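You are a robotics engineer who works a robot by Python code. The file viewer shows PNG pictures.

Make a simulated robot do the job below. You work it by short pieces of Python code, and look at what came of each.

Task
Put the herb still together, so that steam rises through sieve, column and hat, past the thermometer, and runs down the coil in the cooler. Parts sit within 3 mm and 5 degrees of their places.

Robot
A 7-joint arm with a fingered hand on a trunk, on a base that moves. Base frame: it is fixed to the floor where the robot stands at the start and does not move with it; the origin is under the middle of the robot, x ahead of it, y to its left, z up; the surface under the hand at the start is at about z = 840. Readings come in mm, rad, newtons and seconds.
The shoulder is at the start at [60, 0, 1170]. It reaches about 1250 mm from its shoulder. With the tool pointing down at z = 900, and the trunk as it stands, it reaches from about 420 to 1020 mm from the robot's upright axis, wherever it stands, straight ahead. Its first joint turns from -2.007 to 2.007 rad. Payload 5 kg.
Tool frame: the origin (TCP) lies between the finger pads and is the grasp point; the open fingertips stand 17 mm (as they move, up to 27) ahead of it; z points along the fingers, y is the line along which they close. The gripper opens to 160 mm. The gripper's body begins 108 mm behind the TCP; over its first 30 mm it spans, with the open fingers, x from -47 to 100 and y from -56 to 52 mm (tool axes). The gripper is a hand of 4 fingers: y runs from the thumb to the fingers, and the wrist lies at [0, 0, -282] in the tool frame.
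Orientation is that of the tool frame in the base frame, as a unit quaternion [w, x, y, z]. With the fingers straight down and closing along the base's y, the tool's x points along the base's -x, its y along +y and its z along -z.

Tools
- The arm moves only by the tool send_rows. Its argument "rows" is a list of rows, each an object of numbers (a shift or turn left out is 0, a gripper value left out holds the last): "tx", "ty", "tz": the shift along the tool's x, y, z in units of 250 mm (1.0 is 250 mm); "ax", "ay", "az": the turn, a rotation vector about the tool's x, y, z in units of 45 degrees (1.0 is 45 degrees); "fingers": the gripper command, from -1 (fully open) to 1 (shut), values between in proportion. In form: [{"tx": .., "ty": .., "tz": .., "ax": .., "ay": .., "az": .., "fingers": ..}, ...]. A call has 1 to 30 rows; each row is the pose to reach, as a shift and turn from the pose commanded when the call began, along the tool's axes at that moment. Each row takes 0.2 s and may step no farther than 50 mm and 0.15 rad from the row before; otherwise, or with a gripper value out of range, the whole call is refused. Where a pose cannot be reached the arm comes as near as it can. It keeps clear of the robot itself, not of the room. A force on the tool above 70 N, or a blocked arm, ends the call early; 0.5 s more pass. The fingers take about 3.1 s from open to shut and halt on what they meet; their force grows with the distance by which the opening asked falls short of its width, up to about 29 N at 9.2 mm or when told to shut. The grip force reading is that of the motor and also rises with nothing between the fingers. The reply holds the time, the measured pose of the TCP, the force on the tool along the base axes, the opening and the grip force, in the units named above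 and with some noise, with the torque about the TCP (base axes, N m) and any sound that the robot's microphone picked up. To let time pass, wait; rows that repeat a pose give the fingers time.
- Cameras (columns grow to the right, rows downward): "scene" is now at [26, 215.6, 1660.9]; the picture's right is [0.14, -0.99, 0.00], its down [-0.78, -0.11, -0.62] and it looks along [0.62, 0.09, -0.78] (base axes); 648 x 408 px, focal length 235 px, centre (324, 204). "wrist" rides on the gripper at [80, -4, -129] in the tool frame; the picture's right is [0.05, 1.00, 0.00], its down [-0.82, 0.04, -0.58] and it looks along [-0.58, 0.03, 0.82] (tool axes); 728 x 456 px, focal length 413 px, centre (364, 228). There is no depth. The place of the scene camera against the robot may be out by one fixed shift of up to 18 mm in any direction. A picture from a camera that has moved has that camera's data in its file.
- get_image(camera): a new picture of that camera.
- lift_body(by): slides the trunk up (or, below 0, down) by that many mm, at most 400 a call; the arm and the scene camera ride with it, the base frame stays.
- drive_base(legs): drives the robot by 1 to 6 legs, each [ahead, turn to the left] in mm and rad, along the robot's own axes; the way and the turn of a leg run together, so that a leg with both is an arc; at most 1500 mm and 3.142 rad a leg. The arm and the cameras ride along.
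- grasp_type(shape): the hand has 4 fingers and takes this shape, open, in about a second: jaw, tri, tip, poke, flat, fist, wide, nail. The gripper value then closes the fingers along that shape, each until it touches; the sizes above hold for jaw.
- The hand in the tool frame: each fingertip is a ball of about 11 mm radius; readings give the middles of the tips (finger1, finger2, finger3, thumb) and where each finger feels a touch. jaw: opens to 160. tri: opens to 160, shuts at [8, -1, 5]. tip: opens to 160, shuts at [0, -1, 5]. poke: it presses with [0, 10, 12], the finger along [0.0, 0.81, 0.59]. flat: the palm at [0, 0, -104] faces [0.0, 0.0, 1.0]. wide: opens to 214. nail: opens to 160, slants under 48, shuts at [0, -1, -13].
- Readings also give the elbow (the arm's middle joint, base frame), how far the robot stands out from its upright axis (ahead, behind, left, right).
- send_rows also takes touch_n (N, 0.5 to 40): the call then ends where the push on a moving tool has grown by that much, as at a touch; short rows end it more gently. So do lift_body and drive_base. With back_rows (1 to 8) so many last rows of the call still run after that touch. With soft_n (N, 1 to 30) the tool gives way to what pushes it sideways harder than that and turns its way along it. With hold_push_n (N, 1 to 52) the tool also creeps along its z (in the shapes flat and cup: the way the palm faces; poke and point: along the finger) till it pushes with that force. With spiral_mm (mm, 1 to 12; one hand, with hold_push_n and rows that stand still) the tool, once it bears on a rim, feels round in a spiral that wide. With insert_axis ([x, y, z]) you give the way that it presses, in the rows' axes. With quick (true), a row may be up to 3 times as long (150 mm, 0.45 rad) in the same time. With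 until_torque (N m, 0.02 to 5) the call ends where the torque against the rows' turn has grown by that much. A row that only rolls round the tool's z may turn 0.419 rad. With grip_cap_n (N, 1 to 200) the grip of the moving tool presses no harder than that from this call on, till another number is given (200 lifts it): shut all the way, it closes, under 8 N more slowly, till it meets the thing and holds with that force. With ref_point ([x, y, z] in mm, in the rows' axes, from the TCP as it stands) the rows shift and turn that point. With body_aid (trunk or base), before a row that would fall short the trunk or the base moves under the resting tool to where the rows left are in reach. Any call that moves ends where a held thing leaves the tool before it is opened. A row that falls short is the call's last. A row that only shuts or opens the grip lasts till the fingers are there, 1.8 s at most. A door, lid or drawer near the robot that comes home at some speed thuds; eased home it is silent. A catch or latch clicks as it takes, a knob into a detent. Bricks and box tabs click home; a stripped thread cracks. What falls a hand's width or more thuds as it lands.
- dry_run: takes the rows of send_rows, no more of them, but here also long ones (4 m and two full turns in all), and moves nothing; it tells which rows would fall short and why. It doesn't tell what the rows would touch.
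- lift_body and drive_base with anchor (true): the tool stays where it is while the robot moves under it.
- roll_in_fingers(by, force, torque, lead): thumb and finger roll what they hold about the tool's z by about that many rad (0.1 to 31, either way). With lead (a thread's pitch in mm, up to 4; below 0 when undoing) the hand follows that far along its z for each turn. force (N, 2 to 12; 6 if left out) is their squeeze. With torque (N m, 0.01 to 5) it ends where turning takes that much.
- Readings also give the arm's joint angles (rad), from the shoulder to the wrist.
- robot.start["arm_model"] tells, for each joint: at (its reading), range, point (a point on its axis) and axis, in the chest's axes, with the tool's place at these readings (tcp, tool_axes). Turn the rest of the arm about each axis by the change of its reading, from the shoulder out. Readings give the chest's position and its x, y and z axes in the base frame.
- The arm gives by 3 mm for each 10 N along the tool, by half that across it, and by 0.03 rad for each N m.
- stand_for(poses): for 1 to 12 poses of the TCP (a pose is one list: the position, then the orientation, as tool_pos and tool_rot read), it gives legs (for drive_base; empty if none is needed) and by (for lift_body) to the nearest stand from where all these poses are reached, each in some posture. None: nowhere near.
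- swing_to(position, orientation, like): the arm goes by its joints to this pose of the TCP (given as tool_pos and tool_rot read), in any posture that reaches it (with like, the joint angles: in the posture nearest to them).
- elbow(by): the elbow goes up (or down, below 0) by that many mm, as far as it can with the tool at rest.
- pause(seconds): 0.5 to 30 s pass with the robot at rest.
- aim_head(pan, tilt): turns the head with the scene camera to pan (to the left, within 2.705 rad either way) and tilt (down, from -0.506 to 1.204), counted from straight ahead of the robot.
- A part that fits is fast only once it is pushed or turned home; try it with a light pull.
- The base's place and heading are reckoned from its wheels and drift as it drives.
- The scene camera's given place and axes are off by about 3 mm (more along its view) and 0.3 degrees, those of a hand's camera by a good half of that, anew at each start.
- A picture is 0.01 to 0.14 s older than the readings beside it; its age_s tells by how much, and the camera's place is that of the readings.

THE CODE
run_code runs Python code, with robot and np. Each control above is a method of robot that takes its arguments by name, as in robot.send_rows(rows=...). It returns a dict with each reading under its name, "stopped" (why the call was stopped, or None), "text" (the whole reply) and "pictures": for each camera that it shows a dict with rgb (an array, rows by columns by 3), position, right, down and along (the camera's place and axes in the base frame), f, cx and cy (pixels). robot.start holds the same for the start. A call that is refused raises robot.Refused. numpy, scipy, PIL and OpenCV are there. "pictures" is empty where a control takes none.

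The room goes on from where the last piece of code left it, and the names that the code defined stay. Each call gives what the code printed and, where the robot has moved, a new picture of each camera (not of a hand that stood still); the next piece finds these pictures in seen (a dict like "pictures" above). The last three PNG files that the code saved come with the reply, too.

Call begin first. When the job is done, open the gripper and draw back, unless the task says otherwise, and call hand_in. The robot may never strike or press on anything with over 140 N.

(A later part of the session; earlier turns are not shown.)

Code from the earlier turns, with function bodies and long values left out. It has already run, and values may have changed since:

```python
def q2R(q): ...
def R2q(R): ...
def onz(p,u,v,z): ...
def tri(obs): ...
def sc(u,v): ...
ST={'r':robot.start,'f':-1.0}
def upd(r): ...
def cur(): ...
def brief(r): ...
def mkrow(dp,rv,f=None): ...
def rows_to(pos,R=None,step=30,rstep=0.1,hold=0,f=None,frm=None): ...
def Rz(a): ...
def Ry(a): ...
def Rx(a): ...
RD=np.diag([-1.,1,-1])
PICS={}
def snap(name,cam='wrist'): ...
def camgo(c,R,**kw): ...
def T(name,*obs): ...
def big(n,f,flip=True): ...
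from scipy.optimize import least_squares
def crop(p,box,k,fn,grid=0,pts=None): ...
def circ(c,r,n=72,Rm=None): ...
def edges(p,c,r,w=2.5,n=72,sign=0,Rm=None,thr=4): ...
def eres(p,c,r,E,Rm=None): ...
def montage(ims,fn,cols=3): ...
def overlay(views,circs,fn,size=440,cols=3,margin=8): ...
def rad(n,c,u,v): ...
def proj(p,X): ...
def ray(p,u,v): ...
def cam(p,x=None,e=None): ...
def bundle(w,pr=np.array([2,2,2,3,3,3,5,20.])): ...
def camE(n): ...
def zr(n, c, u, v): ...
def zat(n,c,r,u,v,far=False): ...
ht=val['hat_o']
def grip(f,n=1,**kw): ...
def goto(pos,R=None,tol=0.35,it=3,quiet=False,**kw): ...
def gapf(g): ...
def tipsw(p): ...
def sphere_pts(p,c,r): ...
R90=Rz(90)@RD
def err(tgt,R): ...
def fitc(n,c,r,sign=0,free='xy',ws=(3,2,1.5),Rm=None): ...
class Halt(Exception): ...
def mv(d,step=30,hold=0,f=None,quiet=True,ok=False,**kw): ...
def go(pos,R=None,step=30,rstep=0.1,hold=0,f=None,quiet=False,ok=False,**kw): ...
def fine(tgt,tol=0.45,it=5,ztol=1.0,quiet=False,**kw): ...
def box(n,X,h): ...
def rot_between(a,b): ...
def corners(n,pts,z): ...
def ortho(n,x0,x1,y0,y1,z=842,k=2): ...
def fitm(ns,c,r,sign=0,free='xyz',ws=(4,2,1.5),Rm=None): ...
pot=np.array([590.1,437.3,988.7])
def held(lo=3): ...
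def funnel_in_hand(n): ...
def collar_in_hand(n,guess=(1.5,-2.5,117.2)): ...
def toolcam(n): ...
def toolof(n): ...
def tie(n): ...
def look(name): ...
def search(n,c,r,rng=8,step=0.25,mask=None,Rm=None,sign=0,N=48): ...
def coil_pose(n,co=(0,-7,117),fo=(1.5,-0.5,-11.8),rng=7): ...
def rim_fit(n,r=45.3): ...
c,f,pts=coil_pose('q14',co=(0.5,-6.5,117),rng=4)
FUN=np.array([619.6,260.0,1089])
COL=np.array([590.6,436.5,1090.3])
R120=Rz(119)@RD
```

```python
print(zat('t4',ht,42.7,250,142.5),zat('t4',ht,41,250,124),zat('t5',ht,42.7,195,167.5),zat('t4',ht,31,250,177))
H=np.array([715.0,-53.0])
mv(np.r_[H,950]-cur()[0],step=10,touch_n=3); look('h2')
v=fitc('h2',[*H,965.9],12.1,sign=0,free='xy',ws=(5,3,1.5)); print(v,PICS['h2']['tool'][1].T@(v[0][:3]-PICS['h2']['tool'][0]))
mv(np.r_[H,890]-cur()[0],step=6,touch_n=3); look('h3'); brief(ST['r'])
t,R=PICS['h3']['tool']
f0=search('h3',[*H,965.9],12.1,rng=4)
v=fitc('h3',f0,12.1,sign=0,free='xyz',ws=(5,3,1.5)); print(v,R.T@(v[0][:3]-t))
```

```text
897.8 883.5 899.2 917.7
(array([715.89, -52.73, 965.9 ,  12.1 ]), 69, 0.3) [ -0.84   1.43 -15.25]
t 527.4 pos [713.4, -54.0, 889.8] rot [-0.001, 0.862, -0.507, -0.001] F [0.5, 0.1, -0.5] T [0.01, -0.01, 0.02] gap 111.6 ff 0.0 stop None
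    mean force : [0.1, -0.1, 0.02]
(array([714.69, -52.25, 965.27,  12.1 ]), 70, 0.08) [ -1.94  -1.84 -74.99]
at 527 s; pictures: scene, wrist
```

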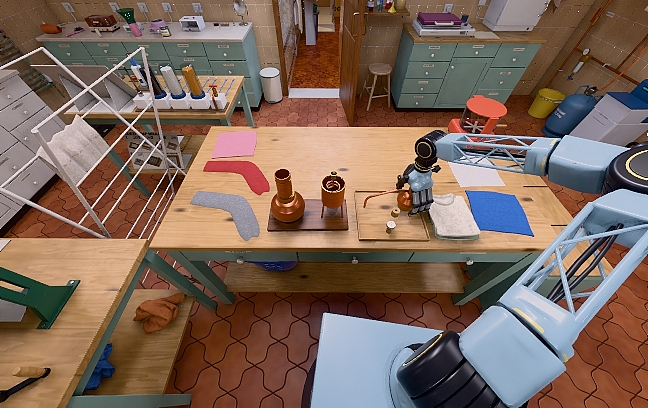

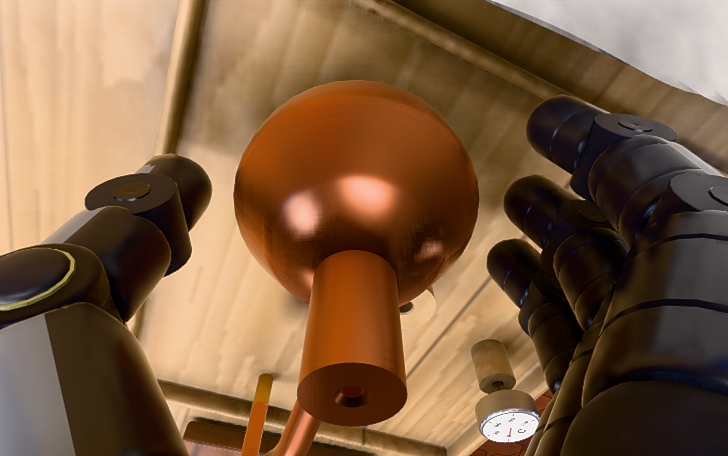

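```python
mv(cur()[1]@np.array([-2.8,-1.2,0]),hold=1,touch_n=3); look('h4')
def hat_top(n,g=(0,0,-75)):
    t,R=PICS[n]['tool']
    f0=search(n,t+R@np.array(g,float),12.1,rng=4)
    v=fitc(n,f0,12.1,sign=0,free='xyz',ws=(5,3,1.5)); return R.T@(v[0][:3]-t),v
print(hat_top('h4'))
grip(gapf(94),2)
r=grip(1,10,grip_cap_n=18); brief(r); print(r['fingertips'])
look('h5'); print(hat_top('h5'))
montage([crop(n,(240,350,300,410),8,None,grid=10) for n in('h4','h5')],'a.png',cols=2)
```

```text
(array([  0.94,  -1.15, -75.34]), (array([714.76, -52.  , 965.  ,  12.1 ]), 71, 0.07))
t 533.0 pos [713.0, -51.0, 888.9] rot [-0.001, 0.862, -0.507, -0.001] F [-0.4, 0.2, -0.4] T [-0.03, 0.0, 0.02] gap 71.8 ff 18.1 stop None
    mean force : [0.05, 0.08, 0.17]
    touch : [[26.9, 33.4, 5.9], [-0.2, 40.7, 6.8], [-26.0, 31.4, 6.0], [0.1, -42.5, 2.4]]
    joints allow a turn about the tool's z of : [6.283, -0.175]
[[29.8, 40.7, 5.7], [0.5, 48.9, 6.2], [-30.1, 38.8, 5.5], [-0.1, -52.1, 4.2]]
(array([  0.85,  -1.16, -75.8 ]), (array([714.84, -51.85, 965.07,  12.1 ]), 70, 0.09))
at 534 s; pictures: scene, wrist, a.png
```

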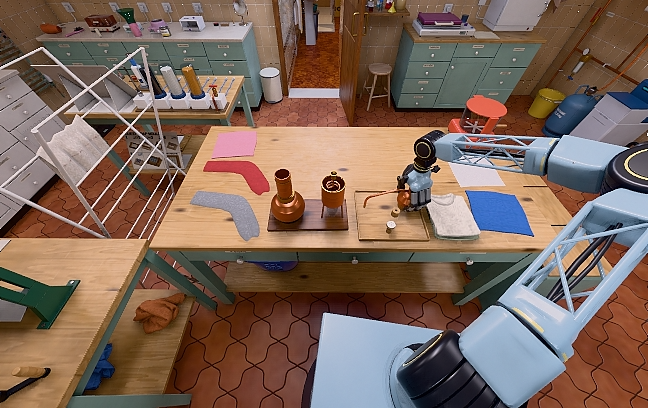

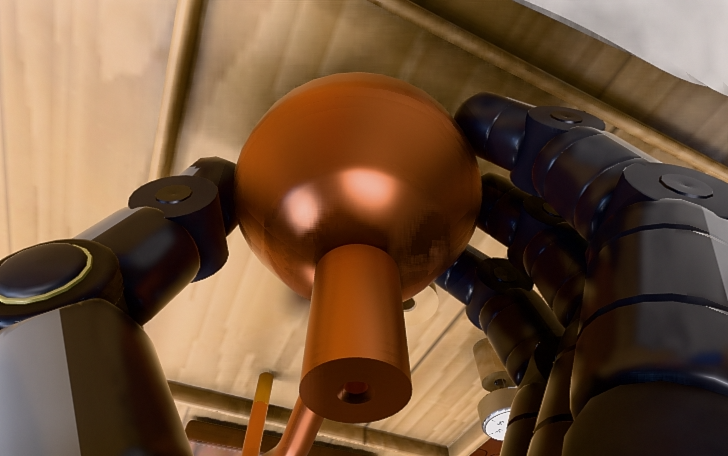

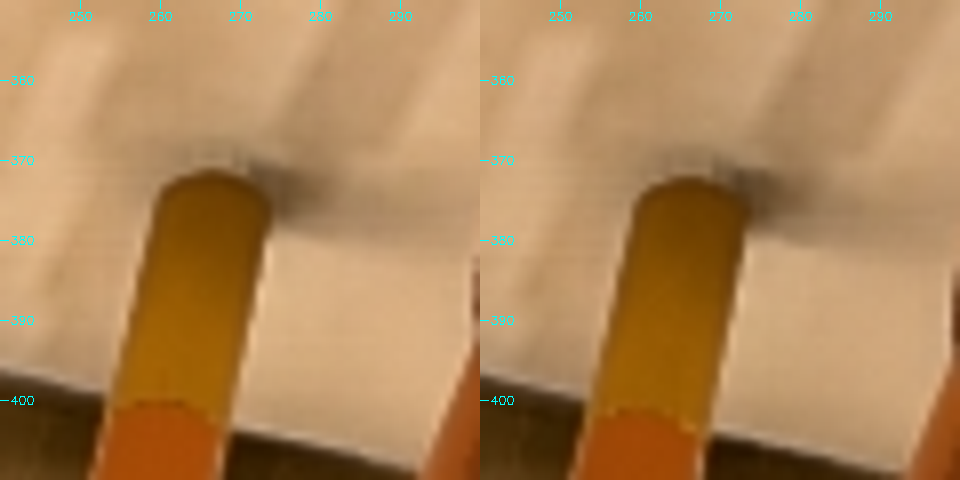

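```python
mv([0,0,18],step=3); held(50); upd(robot.pause(seconds=1)); look('h6'); brief(ST['r']); print(hat_top('h6'))
montage([crop(n,(240,350,300,410),8,None,grid=10) for n in('h5','h6')],'a.png',cols=2)
t,R=PICS['h5']['tool']; sp=onz(cam('h5'),266.3,376.2,845.5); print(sp,R.T@(sp-t),np.linalg.norm(sp[:2]-hat_top('h5')[1][0][:2]))
```

```text
t 536.5 pos [713.5, -49.7, 908.0] rot [-0.001, 0.862, -0.507, -0.001] F [-0.3, -0.3, -3.6] T [-0.01, 0.01, -0.01] gap 71.8 ff 18.5 stop None
    mean force : [-0.21, -0.24, -2.51]
    touch : [[26.8, 34.5, 6.4], [0.1, 41.1, 5.6], [-26.8, 30.8, 5.4], [0.2, -43.3, 3.2]]
(array([  0.48,  -1.05, -75.65]), (array([714.7 , -50.5 , 983.28,  12.1 ]), 68, 0.15))
[681.33 123.37 845.5 ] [-168.21  -57.1    44.25] 178.39237897622792
at 537 s; pictures: scene, wrist, a.png
```

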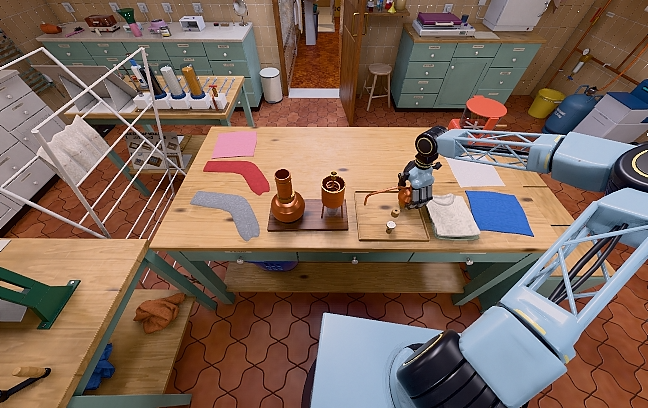

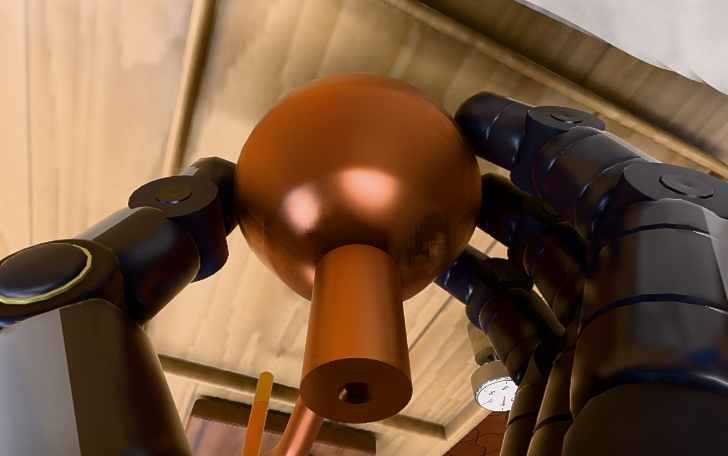

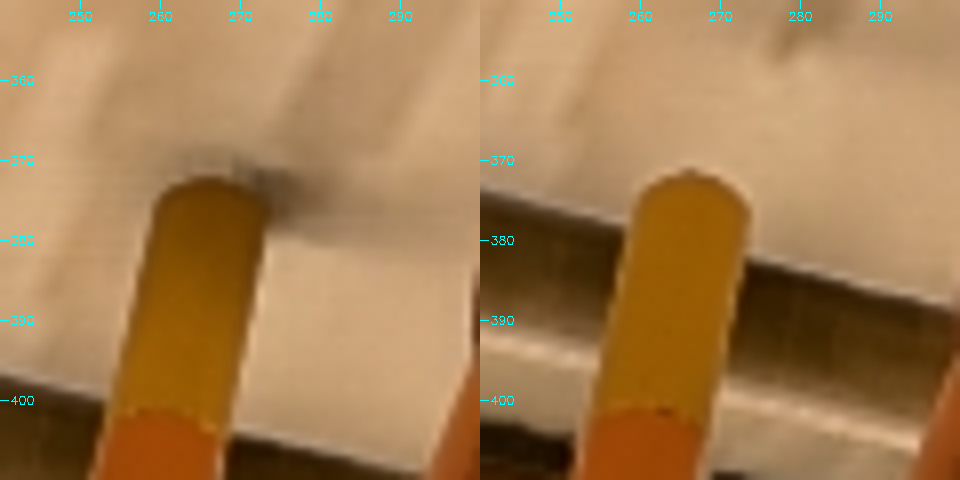

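```python
mv([0,0,150],step=12); held(50)
go([705,0,1080],Rz(30)@RD,step=12,rstep=0.07,quiet=True); held(50)
go([700,150,1160],Rz(-62.4)@RD,step=12,rstep=0.07,quiet=True); held(50)
look('h7'); brief(ST['r']); print(hat_top('h7'))
montage([crop(n,(240,350,300,410),8,None,grid=10) for n in('h6','h7')],'a.png',cols=2)
```

```text
t 550.3 pos [698.9, 149.5, 1160.3] rot [0.0, 0.515, 0.857, 0.0] F [0.0, 0.5, -2.3] T [0.02, 0.01, 0.02] gap 71.8 ff 17.5 stop None
    mean force : [-0.11, 0.18, -2.11]
    touch : [[27.0, 33.2, 6.3], [-0.2, 41.5, 5.9], [-26.2, 31.7, 5.5], [0.5, -42.5, 3.3]]
(array([  0.63,  -0.99, -75.78]), (array([ 699.29,  149.52, 1236.32,   12.1 ]), 70, 0.22))
at 550 s; pictures: scene, wrist, a.png
```

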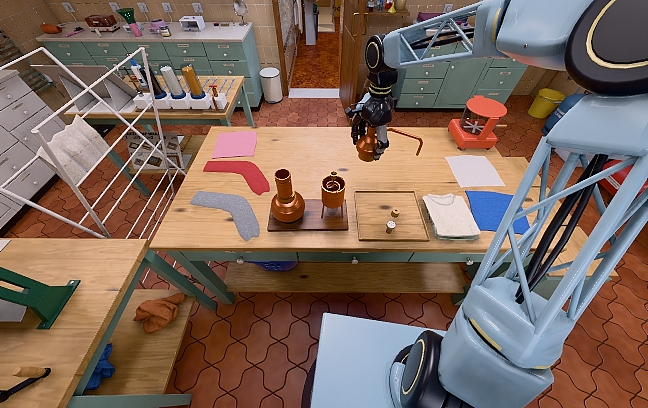

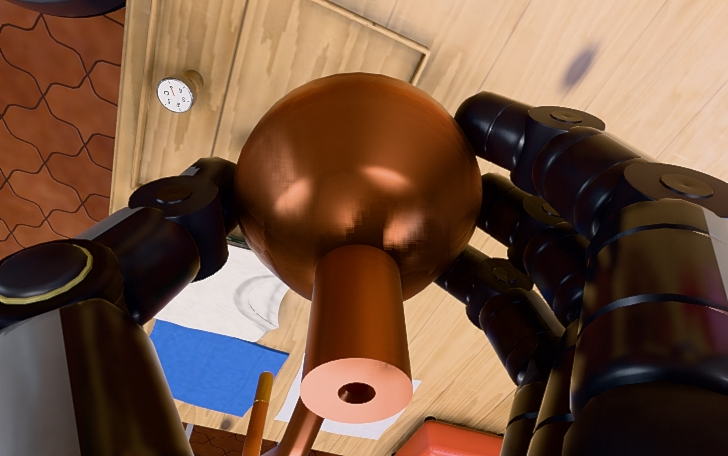

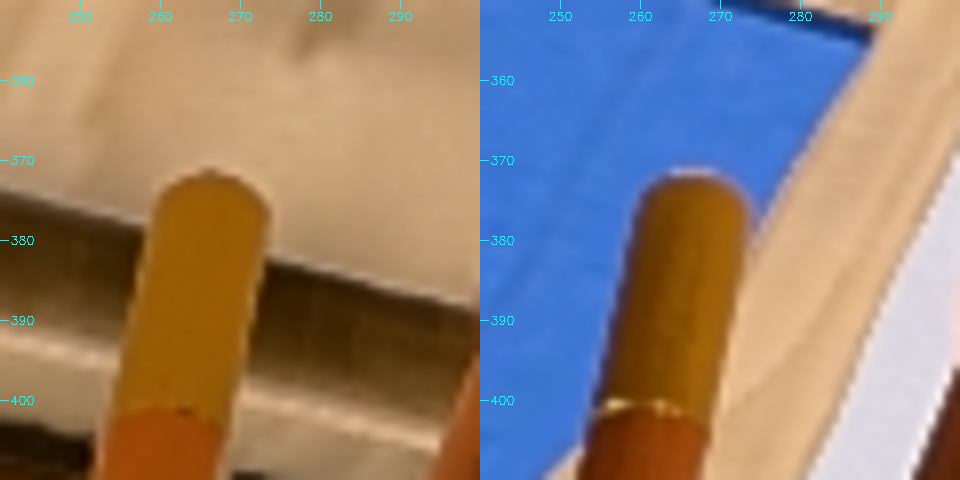

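```python
SK=np.array([1.0,-1.1,45.3]); SP=np.array([-168.8,-57.3,44.5])
mv(np.array([680,420,1200])-cur()[0],step=13); held(50)
t,R=cur(); tg=np.r_[COL[:2],1210]-np.r_[(R@SK)[:2],0]
mv(tg-t,step=10); held(50)
look('h8'); brief(ST['r'])
def hat_align(n,fn='a.png'):
    t,R=PICS[n]['tool']; q=cam(n)
    sk=t+R@SK; sp=t+R@SP
    f0=search(n,FUN,13.5,rng=4); fv=fitc(n,f0,13.6,sign=0,free='xy',ws=(1.5,1.5))
    pv=fitc(n,search(n,pot,33.08,rng=3,mask=lambda d:d[:,1]<0),33.08,sign=0,free='xy',ws=(1.5,1.5))
    c0=search(n,COL,24.7,rng=3,mask=lambda d:d[:,1]<-15,sign=1)
    print('skirt',sk,'spout',sp,'\nfunnel',fv,'pot',pv,'col',c0)
    pts=np.concatenate([proj(q,circ(fv[0][:3],13.6,36)),proj(q,circ(pv[0][:3],33.08)),proj(q,circ(c0,24.7)),proj(q,circ(sp,4.7,12))])
    u,v=proj(q,FUN)
    montage([crop(n,(290,0,430,120),6,None,grid=10,pts=pts),crop(n,(u-45,v-50,u+45,v+70),6,None,grid=10,pts=pts)],fn,cols=2)
    return sk,sp,fv[0],pv[0],c0
out=hat_align('h8')
```

```text
t 558.0 pos [591.2, 436.6, 1210.0] rot [0.0, 0.518, 0.855, -0.001] F [-0.2, 0.9, -2.2] T [0.04, -0.01, 0.0] gap 71.7 ff 17.5 stop None
    mean force : [0.0, 0.0, -2.56]
    touch : [[27.5, 33.7, 6.7], [-0.4, 41.3, 5.7], [-26.0, 31.5, 5.8], [0.4, -42.2, 3.0]]
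skirt [ 590.7   437.17 1164.57] spout [ 619.25  260.6  1165.02] 
funnel (array([ 618.36,  259.26, 1089.  ,   13.6 ]), 48, 0.17) pot (array([588.81, 437.83, 988.7 ,  33.08]), 40, 0.2) col [ 589.85  438.75 1090.3 ]
at 558 s; pictures: scene, wrist, a.png
```

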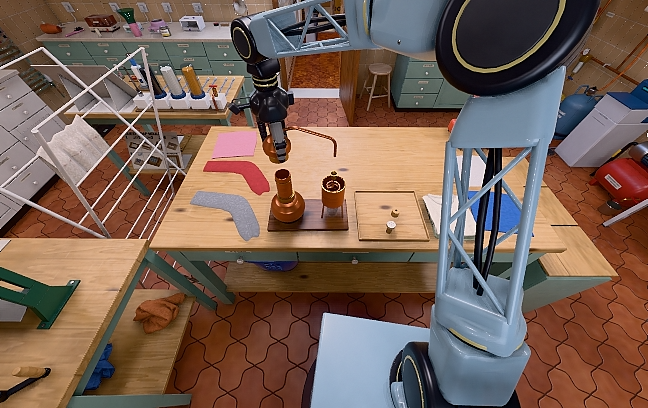

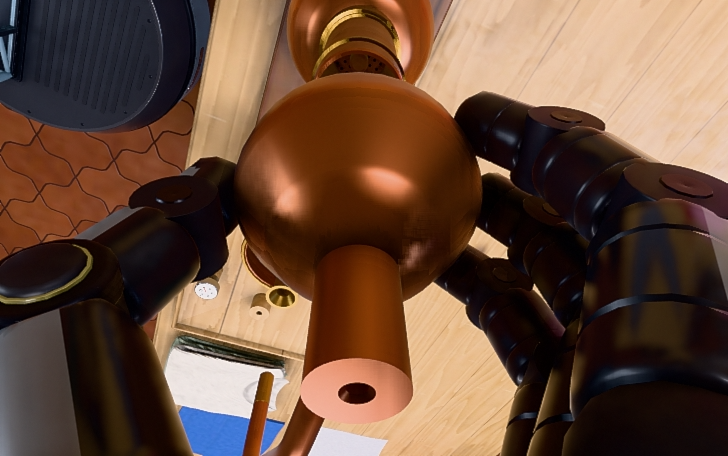

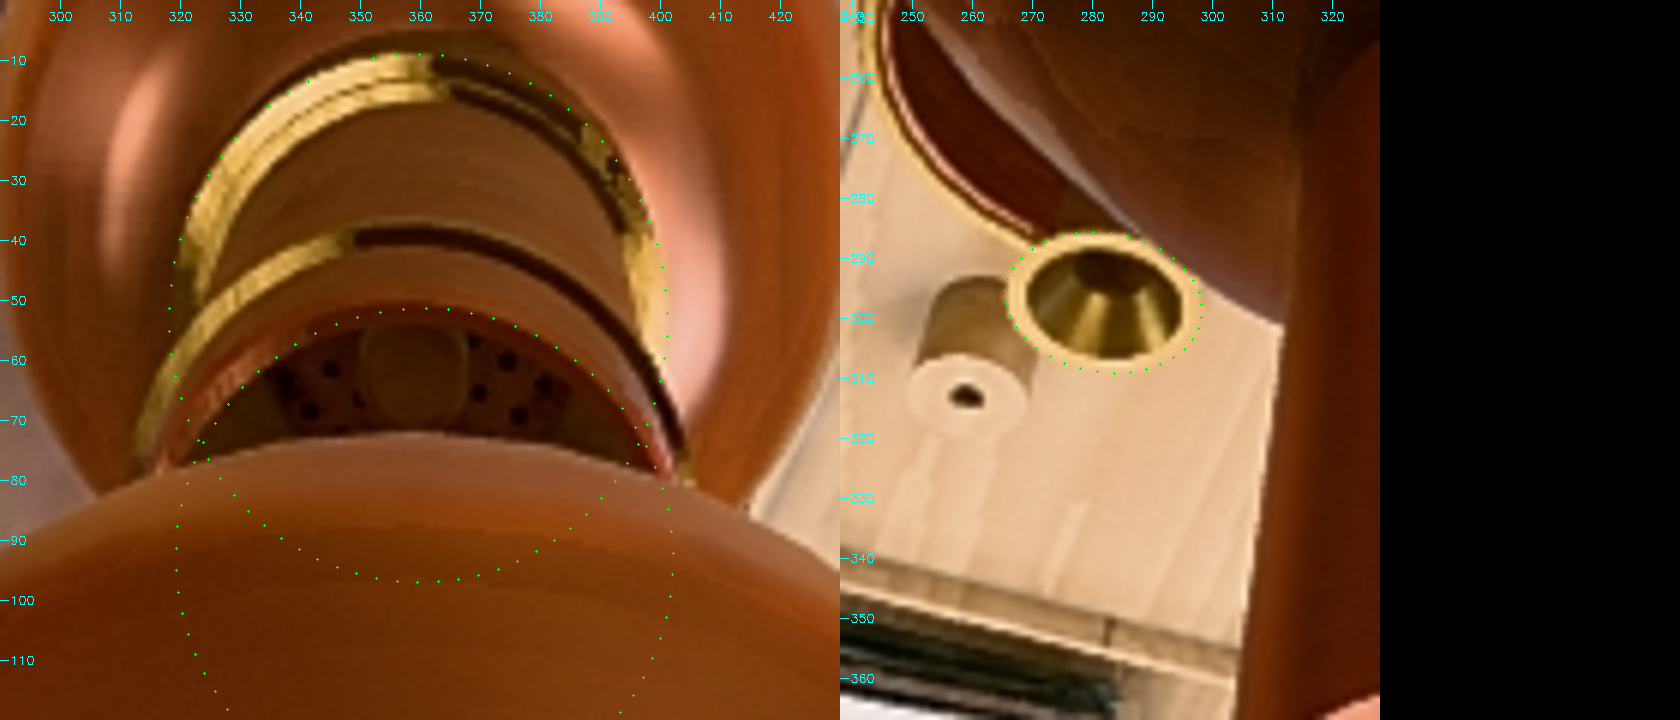

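```python
def fitpts(n,pts,z,r,c0):
    q=cam(n); X=np.array([onz(q,u,v,z)[:2] for u,v in pts])
    s=least_squares(lambda c:np.linalg.norm(X-c,axis=1)-r,np.array(c0[:2],float)); return s.x,s.fun
print(fitpts('h8',[(359.5,53.8),(323.3,76.7),(395.8,77.5),(340,59.3),(380,59.7)],1090.3,24.7,COL))
print(fitpts('h8',[(359.5,50.2),(315.5,78.5),(402.8,80),(336,56.5),(384,57)],1090,27.3,COL))
mv([-0.8,-0.3,-62],step=7,touch_n=3); held(50)
look('h9'); brief(ST['r']); out=hat_align('h9')
```

```text
(array([589.98, 437.04]), array([ 0.3 , -0.28, -0.36, -0.07,  0.1 ]))
(array([589.9 , 436.76]), array([-0.26,  0.63,  0.43, -0.28,  0.1 ]))
t 561.5 pos [591.9, 437.9, 1148.2] rot [0.0, 0.519, 0.855, 0.0] F [0.4, 0.2, -2.3] T [0.04, 0.02, 0.03] gap 72.1 ff 18.2 stop None
    mean force : [0.44, 0.05, -2.22]
    touch : [[27.0, 33.2, 5.7], [0.5, 41.0, 5.3], [-26.4, 30.6, 5.9], [-0.2, -43.3, 3.9]]
skirt [ 591.17  437.5  1102.59] spout [ 619.99  260.97 1103.13] 
funnel (array([ 621.81,  261.41, 1089.  ,   13.6 ]), 39, 0.39) pot (array([589.8 , 437.34, 988.7 ,  33.08]), 35, 0.1) col [ 587.6  439.  1090.3]
at 562 s; pictures: scene, wrist, a.png
```

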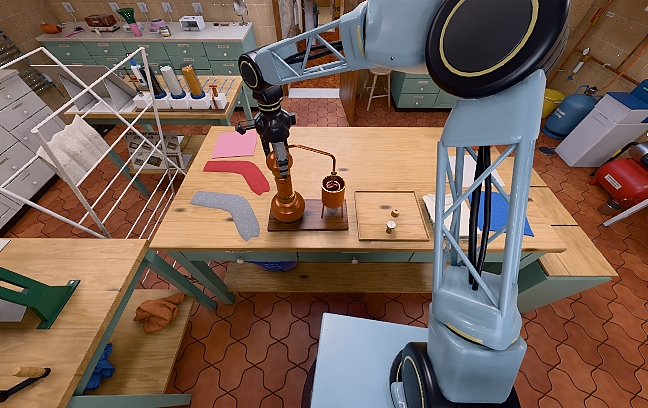

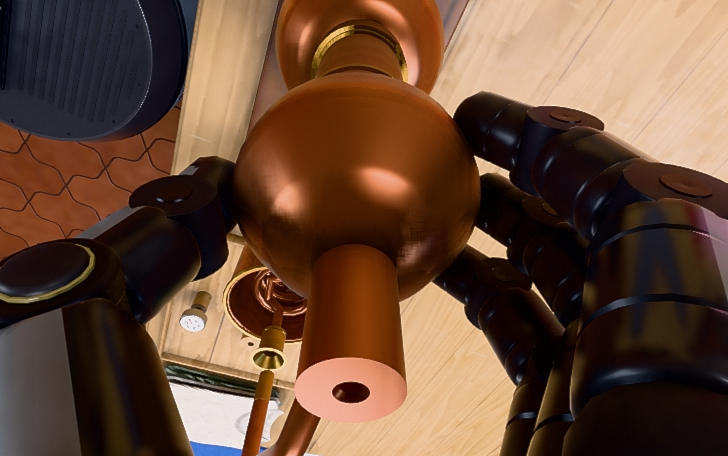

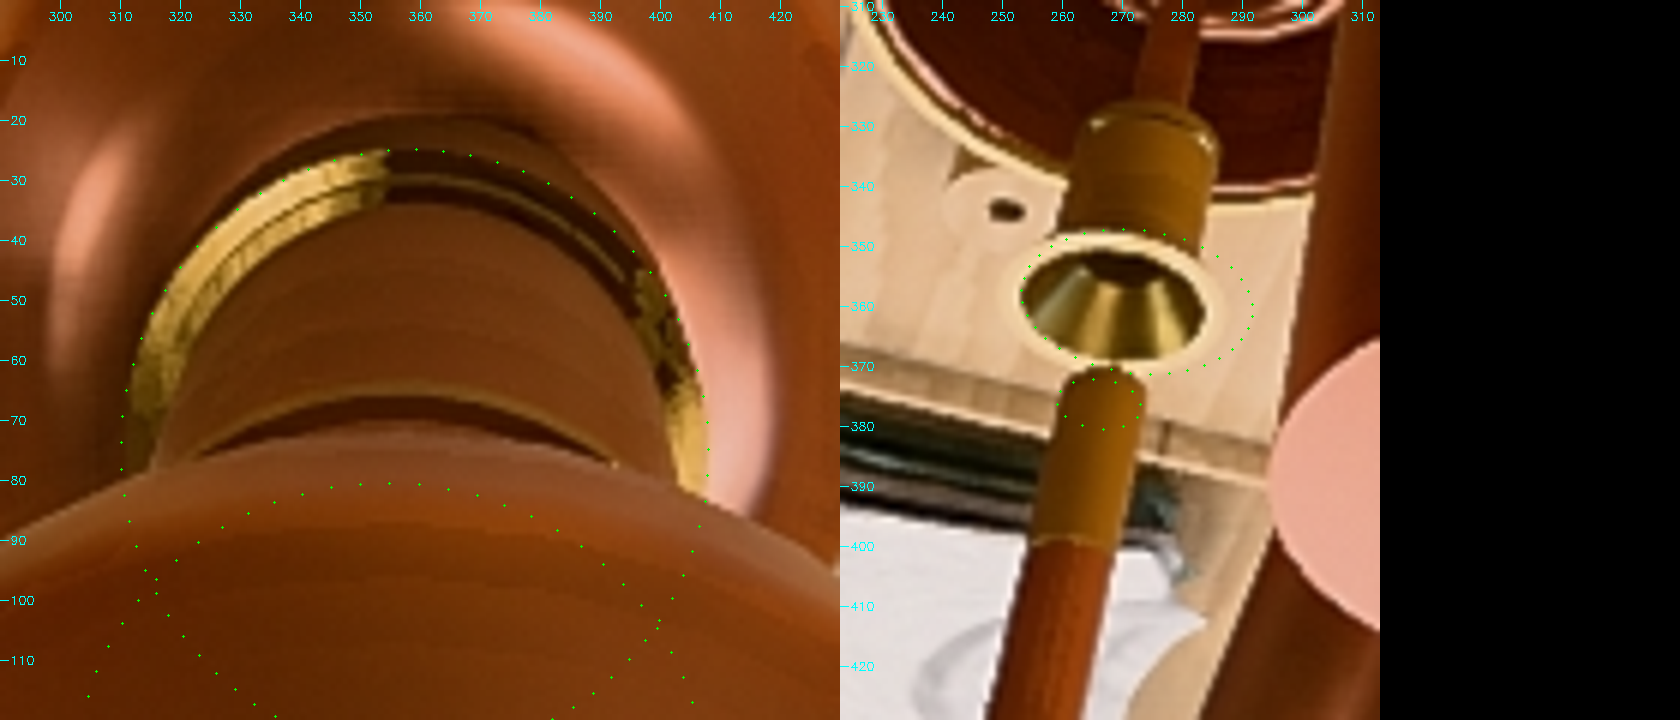

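```python
def bulb(n):
    t,R=PICS[n]['tool']; q=cam(n)
    c=t+R@np.array([1,-1,-3.]); d=c-q['position']; Lc=np.linalg.norm(d); d/=Lc
    Rm=rot_between([0,0,1],-d)
    # silhouette of the bulb as a circle facing the camera; upper part of the picture only
    v=np.r_[0,0,42.5]; e1=Rm[:,0]; e2=Rm[:,1]
    for w in(8,4,2):
        E=edges(q,c+v[0]*e1+v[1]*e2,v[2],w=w,Rm=Rm,n=120,thr=3)
        E=E[(E[:,2]<150)&~((E[:,1]>445)&(E[:,2]>95))]
        s=least_squares(lambda z:eres(q,c+z[0]*e1+z[1]*e2,z[2],E,Rm),v,loss='soft_l1',f_scale=0.5); v=s.x
    return R.T@(c+v[0]*e1+v[1]*e2-t),v[2],len(E)
for n in('h5','h6','h7','h8','h9'): print(n,hat_top(n,(0.5,-1.5,-75.7))[0],bulb(n))
print(fitc('h9',[619.3,260,1089],10.83,sign=1,free='xy',ws=(3,2,1.5)))
print(fitpts('h9',[(357.5,64),(340,67),(375,66.7),(325,73.5),(390,74)],1068.3,29.5,COL),fitpts('h8',[(359,36.8),(340,40.5),(378,40.5),(324,53),(394,53.3)],1068.3,29.5,COL))
montage([crop(n,(220,60,500,200),5,None,grid=10) for n in('h5','h9')],'a.png',cols=1)
```

```text
h5 [  0.84  -1.16 -75.8 ] (array([-10.68,  -1.73, -10.48]), np.float64(56.62293096250629), 14)
h6 [  0.48  -1.05 -75.65] (array([-0.74, -1.7 , -4.1 ]), np.float64(47.305540765992774), 22)
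h7 [  0.63  -0.99 -75.78] (array([ 5.57,  0.03, -0.09]), np.float64(39.88878051320251), 16)
h8 [  0.28  -0.92 -75.62] (array([-1.36,  0.38, -4.54]), np.float64(45.51565230829045), 19)
h9 [  0.29  -2.19 -75.45] (array([-4.84,  2.04, -6.81]), np.float64(49.988494861748144), 11)
(array([ 619.57,  259.35, 1089.  ,   10.83]), 72, 0.19)
(array([590.1 , 436.73]), array([ 0.02, -0.16,  0.04,  0.11,  0.01])) (array([589.39, 437.18]), array([-0.13,  0.08,  0.16, -0.05, -0.09]))
at 562 s; pictures: a.png
```

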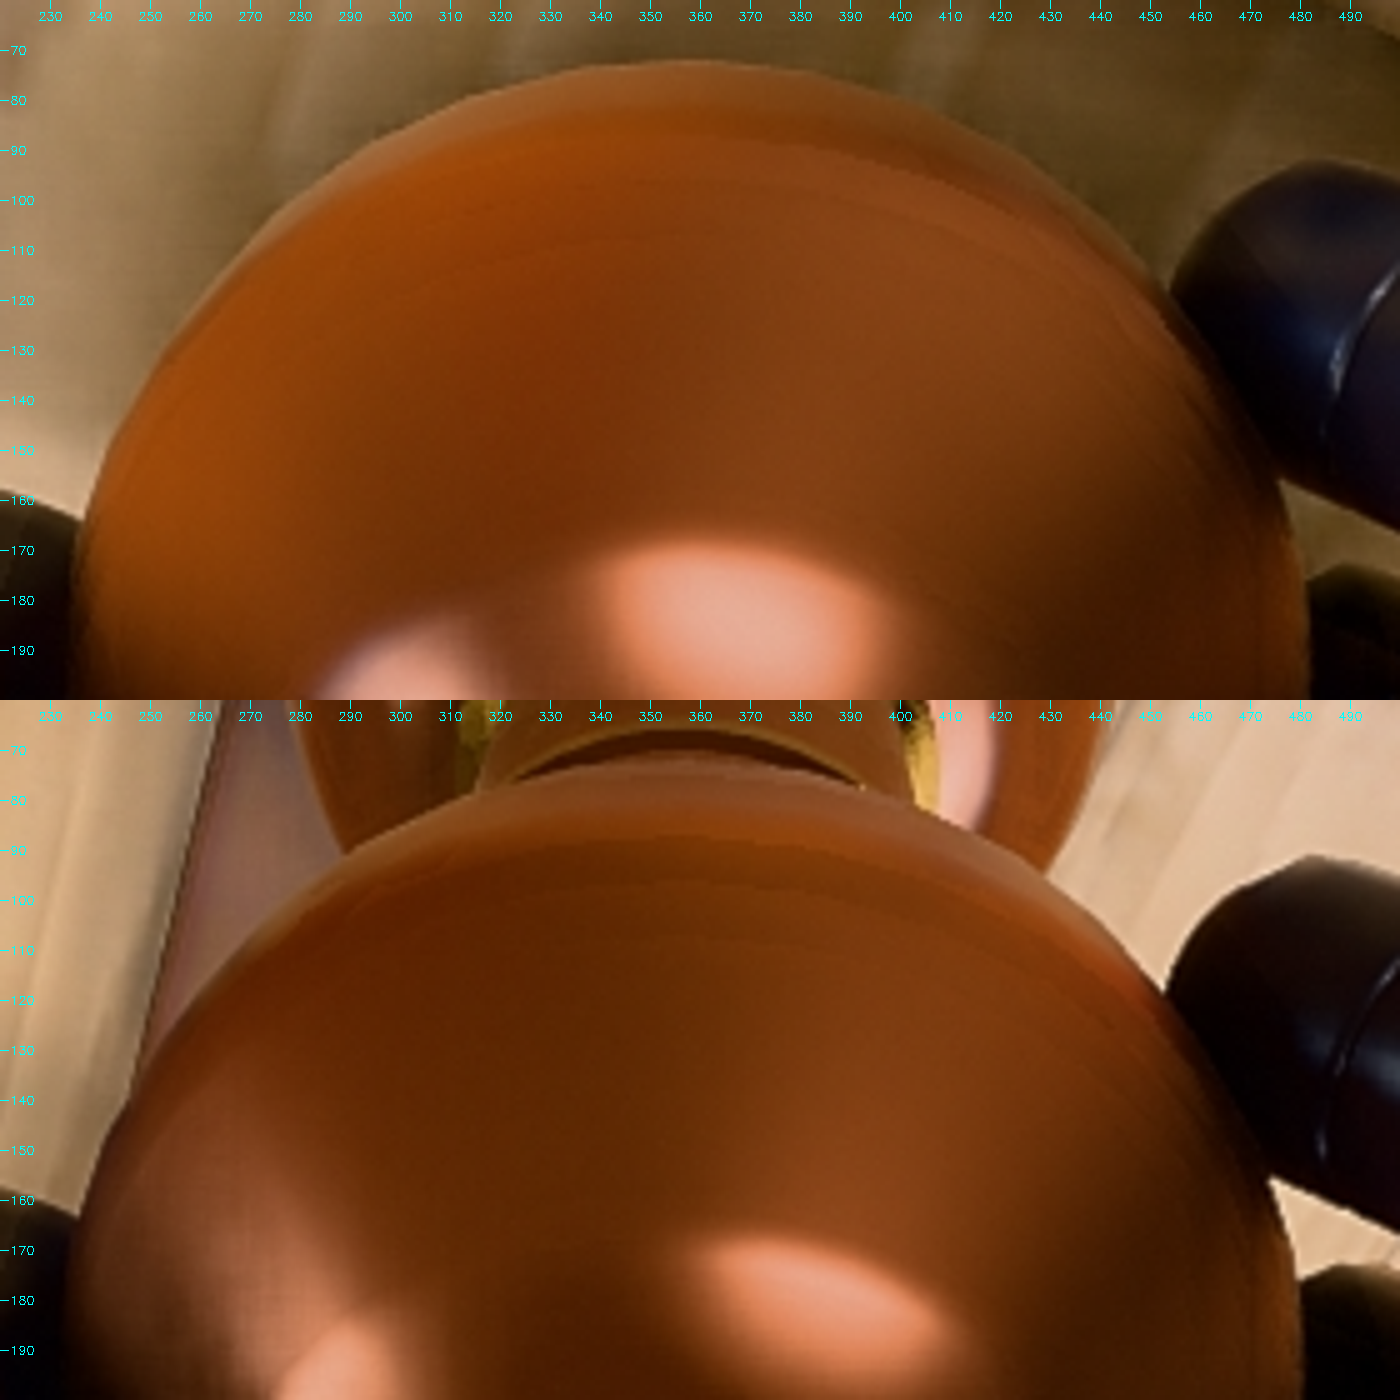

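```python
mv([-0.6,-1.0,-6],step=2,touch_n=3); look('h10')
t,R=PICS['h10']['tool']; print('skirt',t+R@SK,'spout',t+R@SP,fitc('h10',[619.3,260,1089],10.83,sign=1,free='xy',ws=(3,2,1.5)),fitc('h10',[589.8,437.3,988.7],33.08,sign=0,ws=(2,1.5)))
r=mv([0,0,-30],step=1.5,touch_n=4,ok=True,quiet=False)
look('h11'); brief(ST['r']); print(hat_top('h11',(0.3,-2,-75.5)))
t,R=PICS['h11']['tool']; print('skirt',t+R@SK)
crop('h11',(225,320,315,440),7,'a.png',grid=10)
```

```text
skirt [ 588.97  436.19 1096.71] spout [ 617.76  259.66 1097.52] (array([ 618.54,  258.56, 1089.  ,   10.83]), 63, 0.19) (array([588.77, 437.08, 988.7 ,  33.08]), 34, 0.14)
t 567.5 pos [591.1, 436.6, 1117.2] rot [0.0, 0.519, 0.855, 0.0] F [-0.5, -1.3, -1.8] T [0.01, -0.04, -0.02] gap 72.2 ff 18.0 stop stopped in row 19: the force on the tool changed by as much as was asked; the commanded pose now lies on the row's line, as far along as the tool got
    touch : [[26.6, 33.1, 6.2], [0.2, 41.2, 5.8], [-25.2, 30.8, 6.1], [0.2, -42.3, 4.6]]
    joints allow a turn about the tool's z of : [2.793, -4.014]
    stopped in row 19 : the force on the tool changed by as much as was asked; the commanded pose now lies on the row's line, as far along as the tool got
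t 568.0 pos [590.7, 435.5, 1118.7] rot [0.001, 0.519, 0.855, -0.001] F [1.8, -0.8, -2.0] T [-0.02, -0.06, 0.02] gap 72.2 ff 18.3 stop None
    mean force : [0.49, -0.5, -1.56]
    touch : [[27.3, 34.0, 5.8], [0.1, 40.7, 5.9], [-25.8, 30.6, 6.0], [0.5, -43.0, 4.5]]
(array([  1.09,  -2.35, -75.7 ]), (array([ 588.85,  435.57, 1194.37,   12.1 ]), 62, 0.15))
skirt [ 590.15  436.12 1073.37]
at 568 s; pictures: scene, wrist, a.png
```

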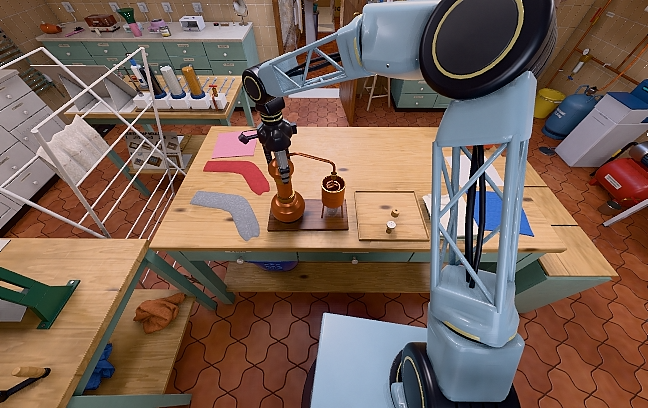

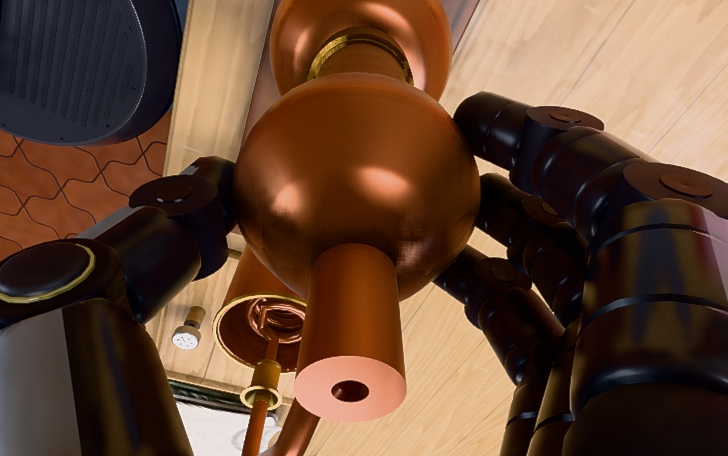

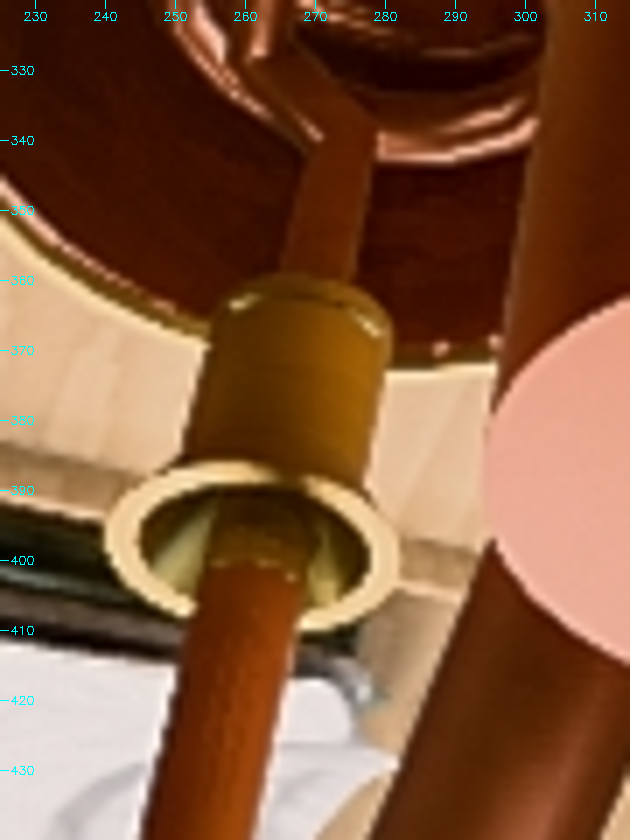

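```python
r=mv([0,0,-6],step=1,touch_n=6,ok=True,quiet=False,hold=1)
look('h12'); brief(ST['r']); print(hat_top('h12',(0.8,-2,-75.7)))
if not r['stopped']: raise Halt('went further')
grip(gapf(92),4); grip(gapf(120),3); look('h13'); brief(ST['r']); print(hat_top('h13',(0.8,-2,-75.7)))
```

```text
t 569.4 pos [591.1, 435.2, 1118.4] rot [0.0, 0.519, 0.855, 0.0] F [-0.1, -0.1, -1.4] T [0.0, -0.07, -0.02] gap 72.2 ff 17.7 stop stopped in row 4: the force on the tool changed by as much as was asked; the commanded pose now lies on the row's line, as far along as the tool got
    touch : [[26.9, 32.7, 6.5], [0.5, 41.3, 5.7], [-26.2, 30.7, 5.9], [0.2, -43.2, 4.3]]
    joints allow a turn about the tool's z of : [2.793, -4.014]
    stopped in row 4 : the force on the tool changed by as much as was asked; the commanded pose now lies on the row's line, as far along as the tool got
t 569.9 pos [591.2, 435.3, 1118.4] rot [0.0, 0.519, 0.855, 0.0] F [0.4, -0.2, -1.5] T [0.03, -0.06, -0.01] gap 71.6 ff 18.2 stop None
    mean force : [0.0, -0.31, -0.96]
    touch : [[27.1, 33.0, 6.8], [-0.2, 41.0, 6.4], [-27.2, 30.9, 6.3], [-1.0, -43.2, 3.5]]
(array([  0.69,  -2.45, -75.66]), (array([ 589.45,  435.02, 1194.01,   12.1 ]), 60, 0.12))
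t 573.9 pos [590.8, 436.1, 1118.1] rot [0.0, 0.519, 0.855, 0.0] F [-0.3, 0.4, -0.1] T [0.0, 0.01, 0.0] gap 119.1 ff 0.1 stop None
    mean force : [0.16, 0.21, -0.14]
(array([  0.36,  -2.36, -75.75]), (array([ 589.43,  435.15, 1193.02,   12.1 ]), 63, 0.22))
at 574 s; pictures: scene, wrist
```

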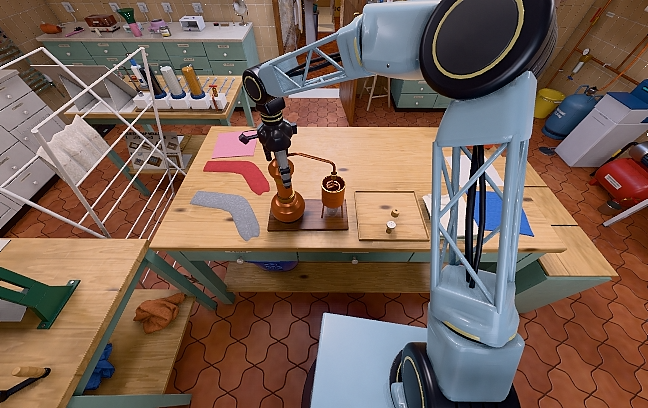

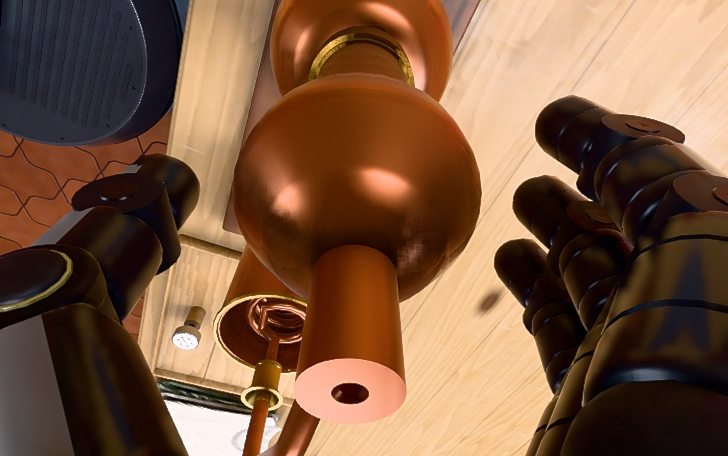

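```python
mv([0,0,90],step=9,touch_n=3); mv([0,0,50],step=15); look('h14')
print(fitc('h14',search('h14',[589.5,435.3,1193.5],12.1,rng=4),12.1,sign=0,free='xy',ws=(1.5,1.5)))
go([620,250,1290],quiet=True)
go([600,60,1200],Rz(20)@RD,quiet=True)
upd(robot.grasp_type(shape='tip')); grip(gapf(56),2,grip_cap_n=6)
RT=Rz(90)@Ry(-20)@RD
go([572,22,1080],RT,quiet=True)
go([570.3,21.7,950],RT,step=15,touch_n=4); look('e1')
print(fitc('e1',search('e1',[570.3,21.7,895.6],15.8,rng=4,sign=-1),15.8,sign=-1,free='xyr',ws=(2,1.5)))
```

```text
(array([ 588.96,  436.05, 1193.5 ,   12.1 ]), 52, 0.35)
t 597.7 pos [571.6, 22.1, 949.4] rot [-0.122, 0.698, -0.695, -0.124] F [0.5, 0.9, -0.3] T [-0.03, 0.01, -0.01] gap 56.2 ff 0.1 stop None
    joints allow a turn about the tool's z of : [6.283, -0.873]
(array([571.01,  21.67, 895.6 ,  15.8 ]), 69, 0.32)
at 598 s; pictures: scene, wrist
```

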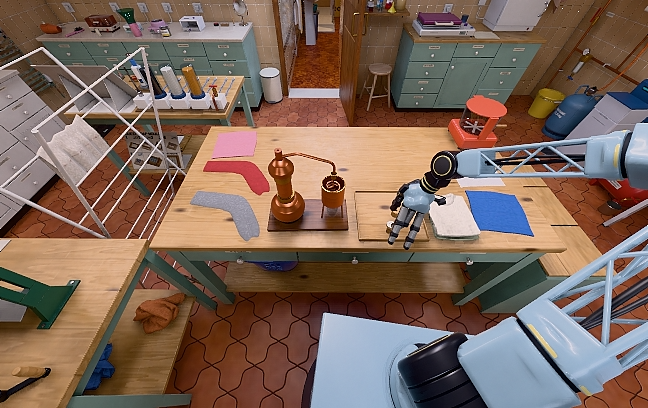

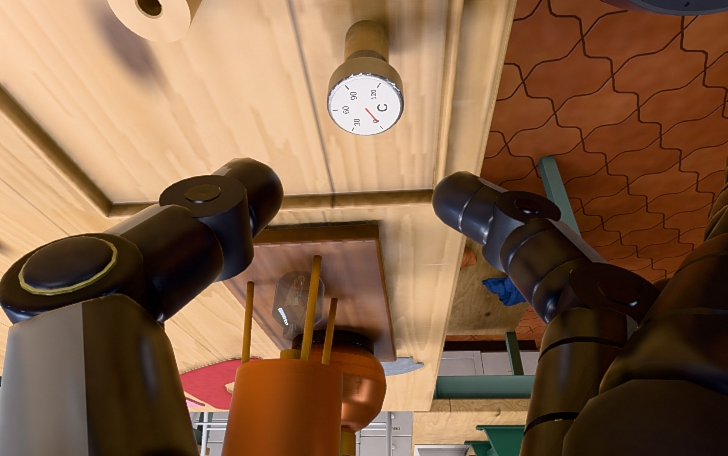

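```python
Hc=np.array([570.7,21.7,889.3]); GO=np.array([1.2,-1,5.0])
mv(Hc-RT@GO-PICS['e1']['tool'][0],step=6,touch_n=3); look('e2'); brief(ST['r'])
def dial(n,g=None,Rm=None):
    t,R=PICS[n]['tool']
    c=t+R@GO+[0,0,6.3] if g is None else g
    c=search(n,c,15.6,rng=4,sign=-1,Rm=Rm)
    v=fitc(n,c,15.6,sign=-1,free='xyz',ws=(2,1.5,1.5),Rm=Rm)
    return v
v=dial('e2'); t,R=PICS['e2']['tool']; print(v,R.T@(v[0][:3]-[0,0,6.3]-t))
q=cam('e2')
crop('e2',(280,80,440,270),5,'a.png',grid=10,pts=np.concatenate([proj(q,circ(v[0][:3],15.6)),proj(q,circ(v[0][:3]-[0,0,12.3],16.8)),proj(q,circ(v[0][:3]-[0,0,51.5],11))]))
```

```text
t 601.4 pos [568.6, 20.3, 893.3] rot [-0.122, 0.697, -0.696, -0.124] F [-0.5, -0.3, 0.8] T [-0.01, -0.03, 0.03] gap 56.2 ff 0.0 stop None
    mean force : [0.02, -0.19, 0.07]
(array([571.1 ,  19.68, 896.7 ,  15.6 ]), 62, 0.33) [ 1.76 -2.83  3.71]
at 601 s; pictures: scene, wrist, a.png
```

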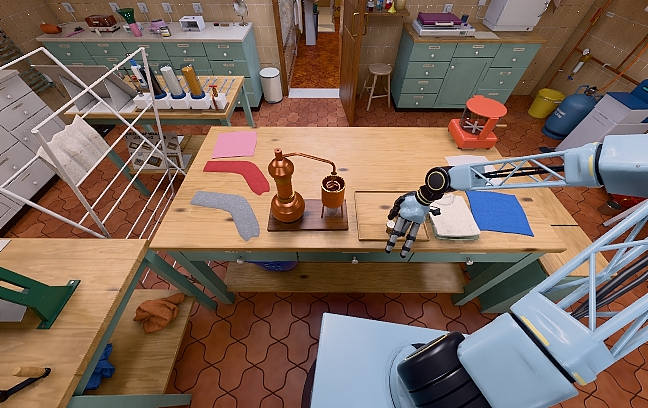

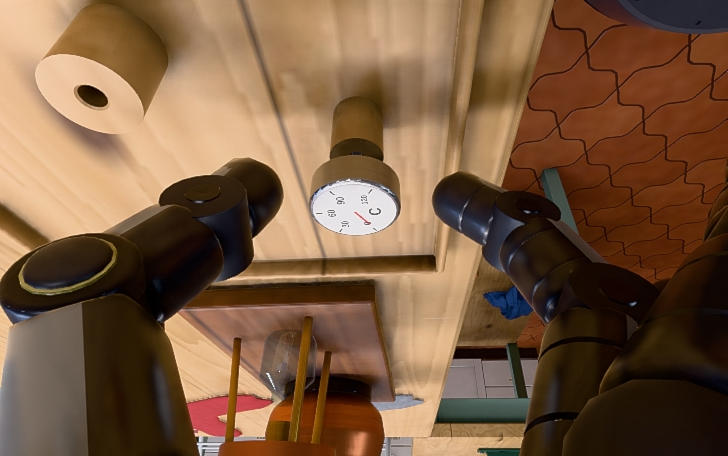

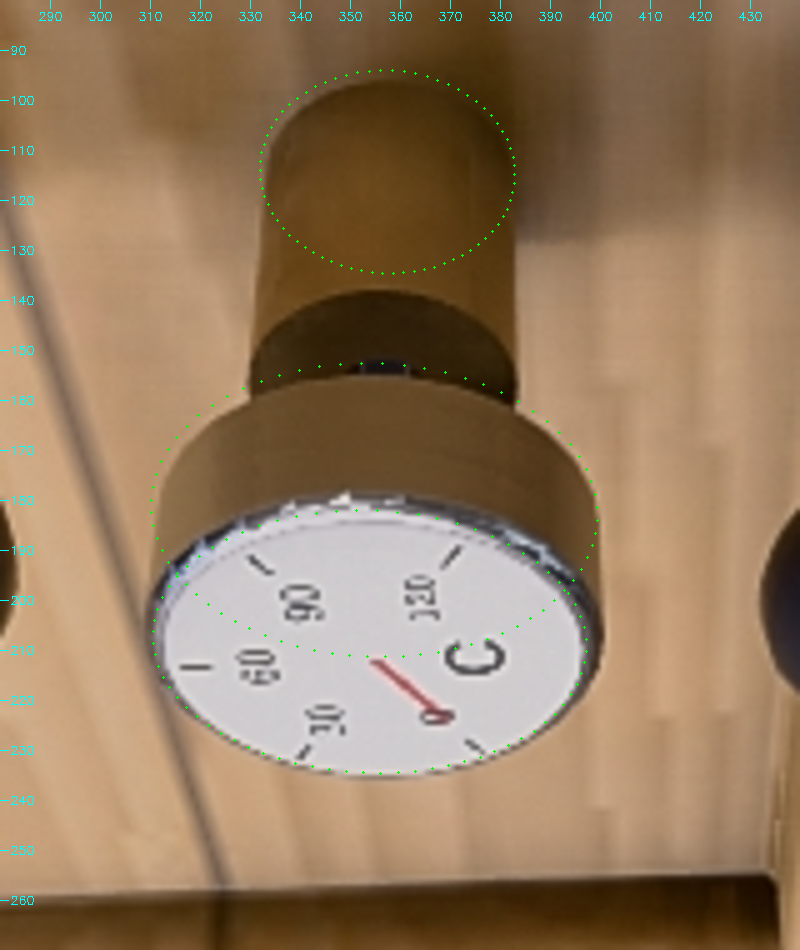

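```python
mv(cur()[1]@np.array([0.2,-1.6,-0.4]),hold=1,touch_n=3); look('e3')
v=dial('e3'); t,R=PICS['e3']['tool']; print(v,R.T@(v[0][:3]-[0,0,6.6]-t))
grip(gapf(40),2)
r=grip(1,8,grip_cap_n=6); brief(r); print(r['fingertips'])
look('e4')
v=dial('e4'); t,R=PICS['e4']['tool']; print(v,R.T@(v[0][:3]-[0,0,6.6]-t))
montage([crop(n,(295,80,425,250),5,None,grid=10) for n in('e3','e4')],'a.png',cols=2)
```

```text
(array([570.19,  19.51, 896.3 ,  15.6 ]), 63, 0.38) [ 1.83 -1.74  4.  ]
t 606.3 pos [568.8, 19.9, 893.8] rot [-0.122, 0.697, -0.696, -0.124] F [-0.2, -0.3, -0.2] T [0.02, -0.01, -0.01] gap 30.1 ff 6.1 stop None
    mean force : [-0.03, 0.02, 0.07]
    touch : [None, [-0.6, 17.4, 5.8], None, [0.1, -17.0, 4.5]]
    joints allow a turn about the tool's z of : [6.283, -0.698]
[[30.5, 97.6, 4.3], [-0.3, 25.8, 6.7], [-30.5, 94.8, 3.6], [-0.1, -26.5, 5.1]]
(array([569.93,  19.51, 896.49,  15.6 ]), 68, 0.4) [ 1.72 -1.48  3.72]
at 607 s; pictures: scene, wrist, a.png
```

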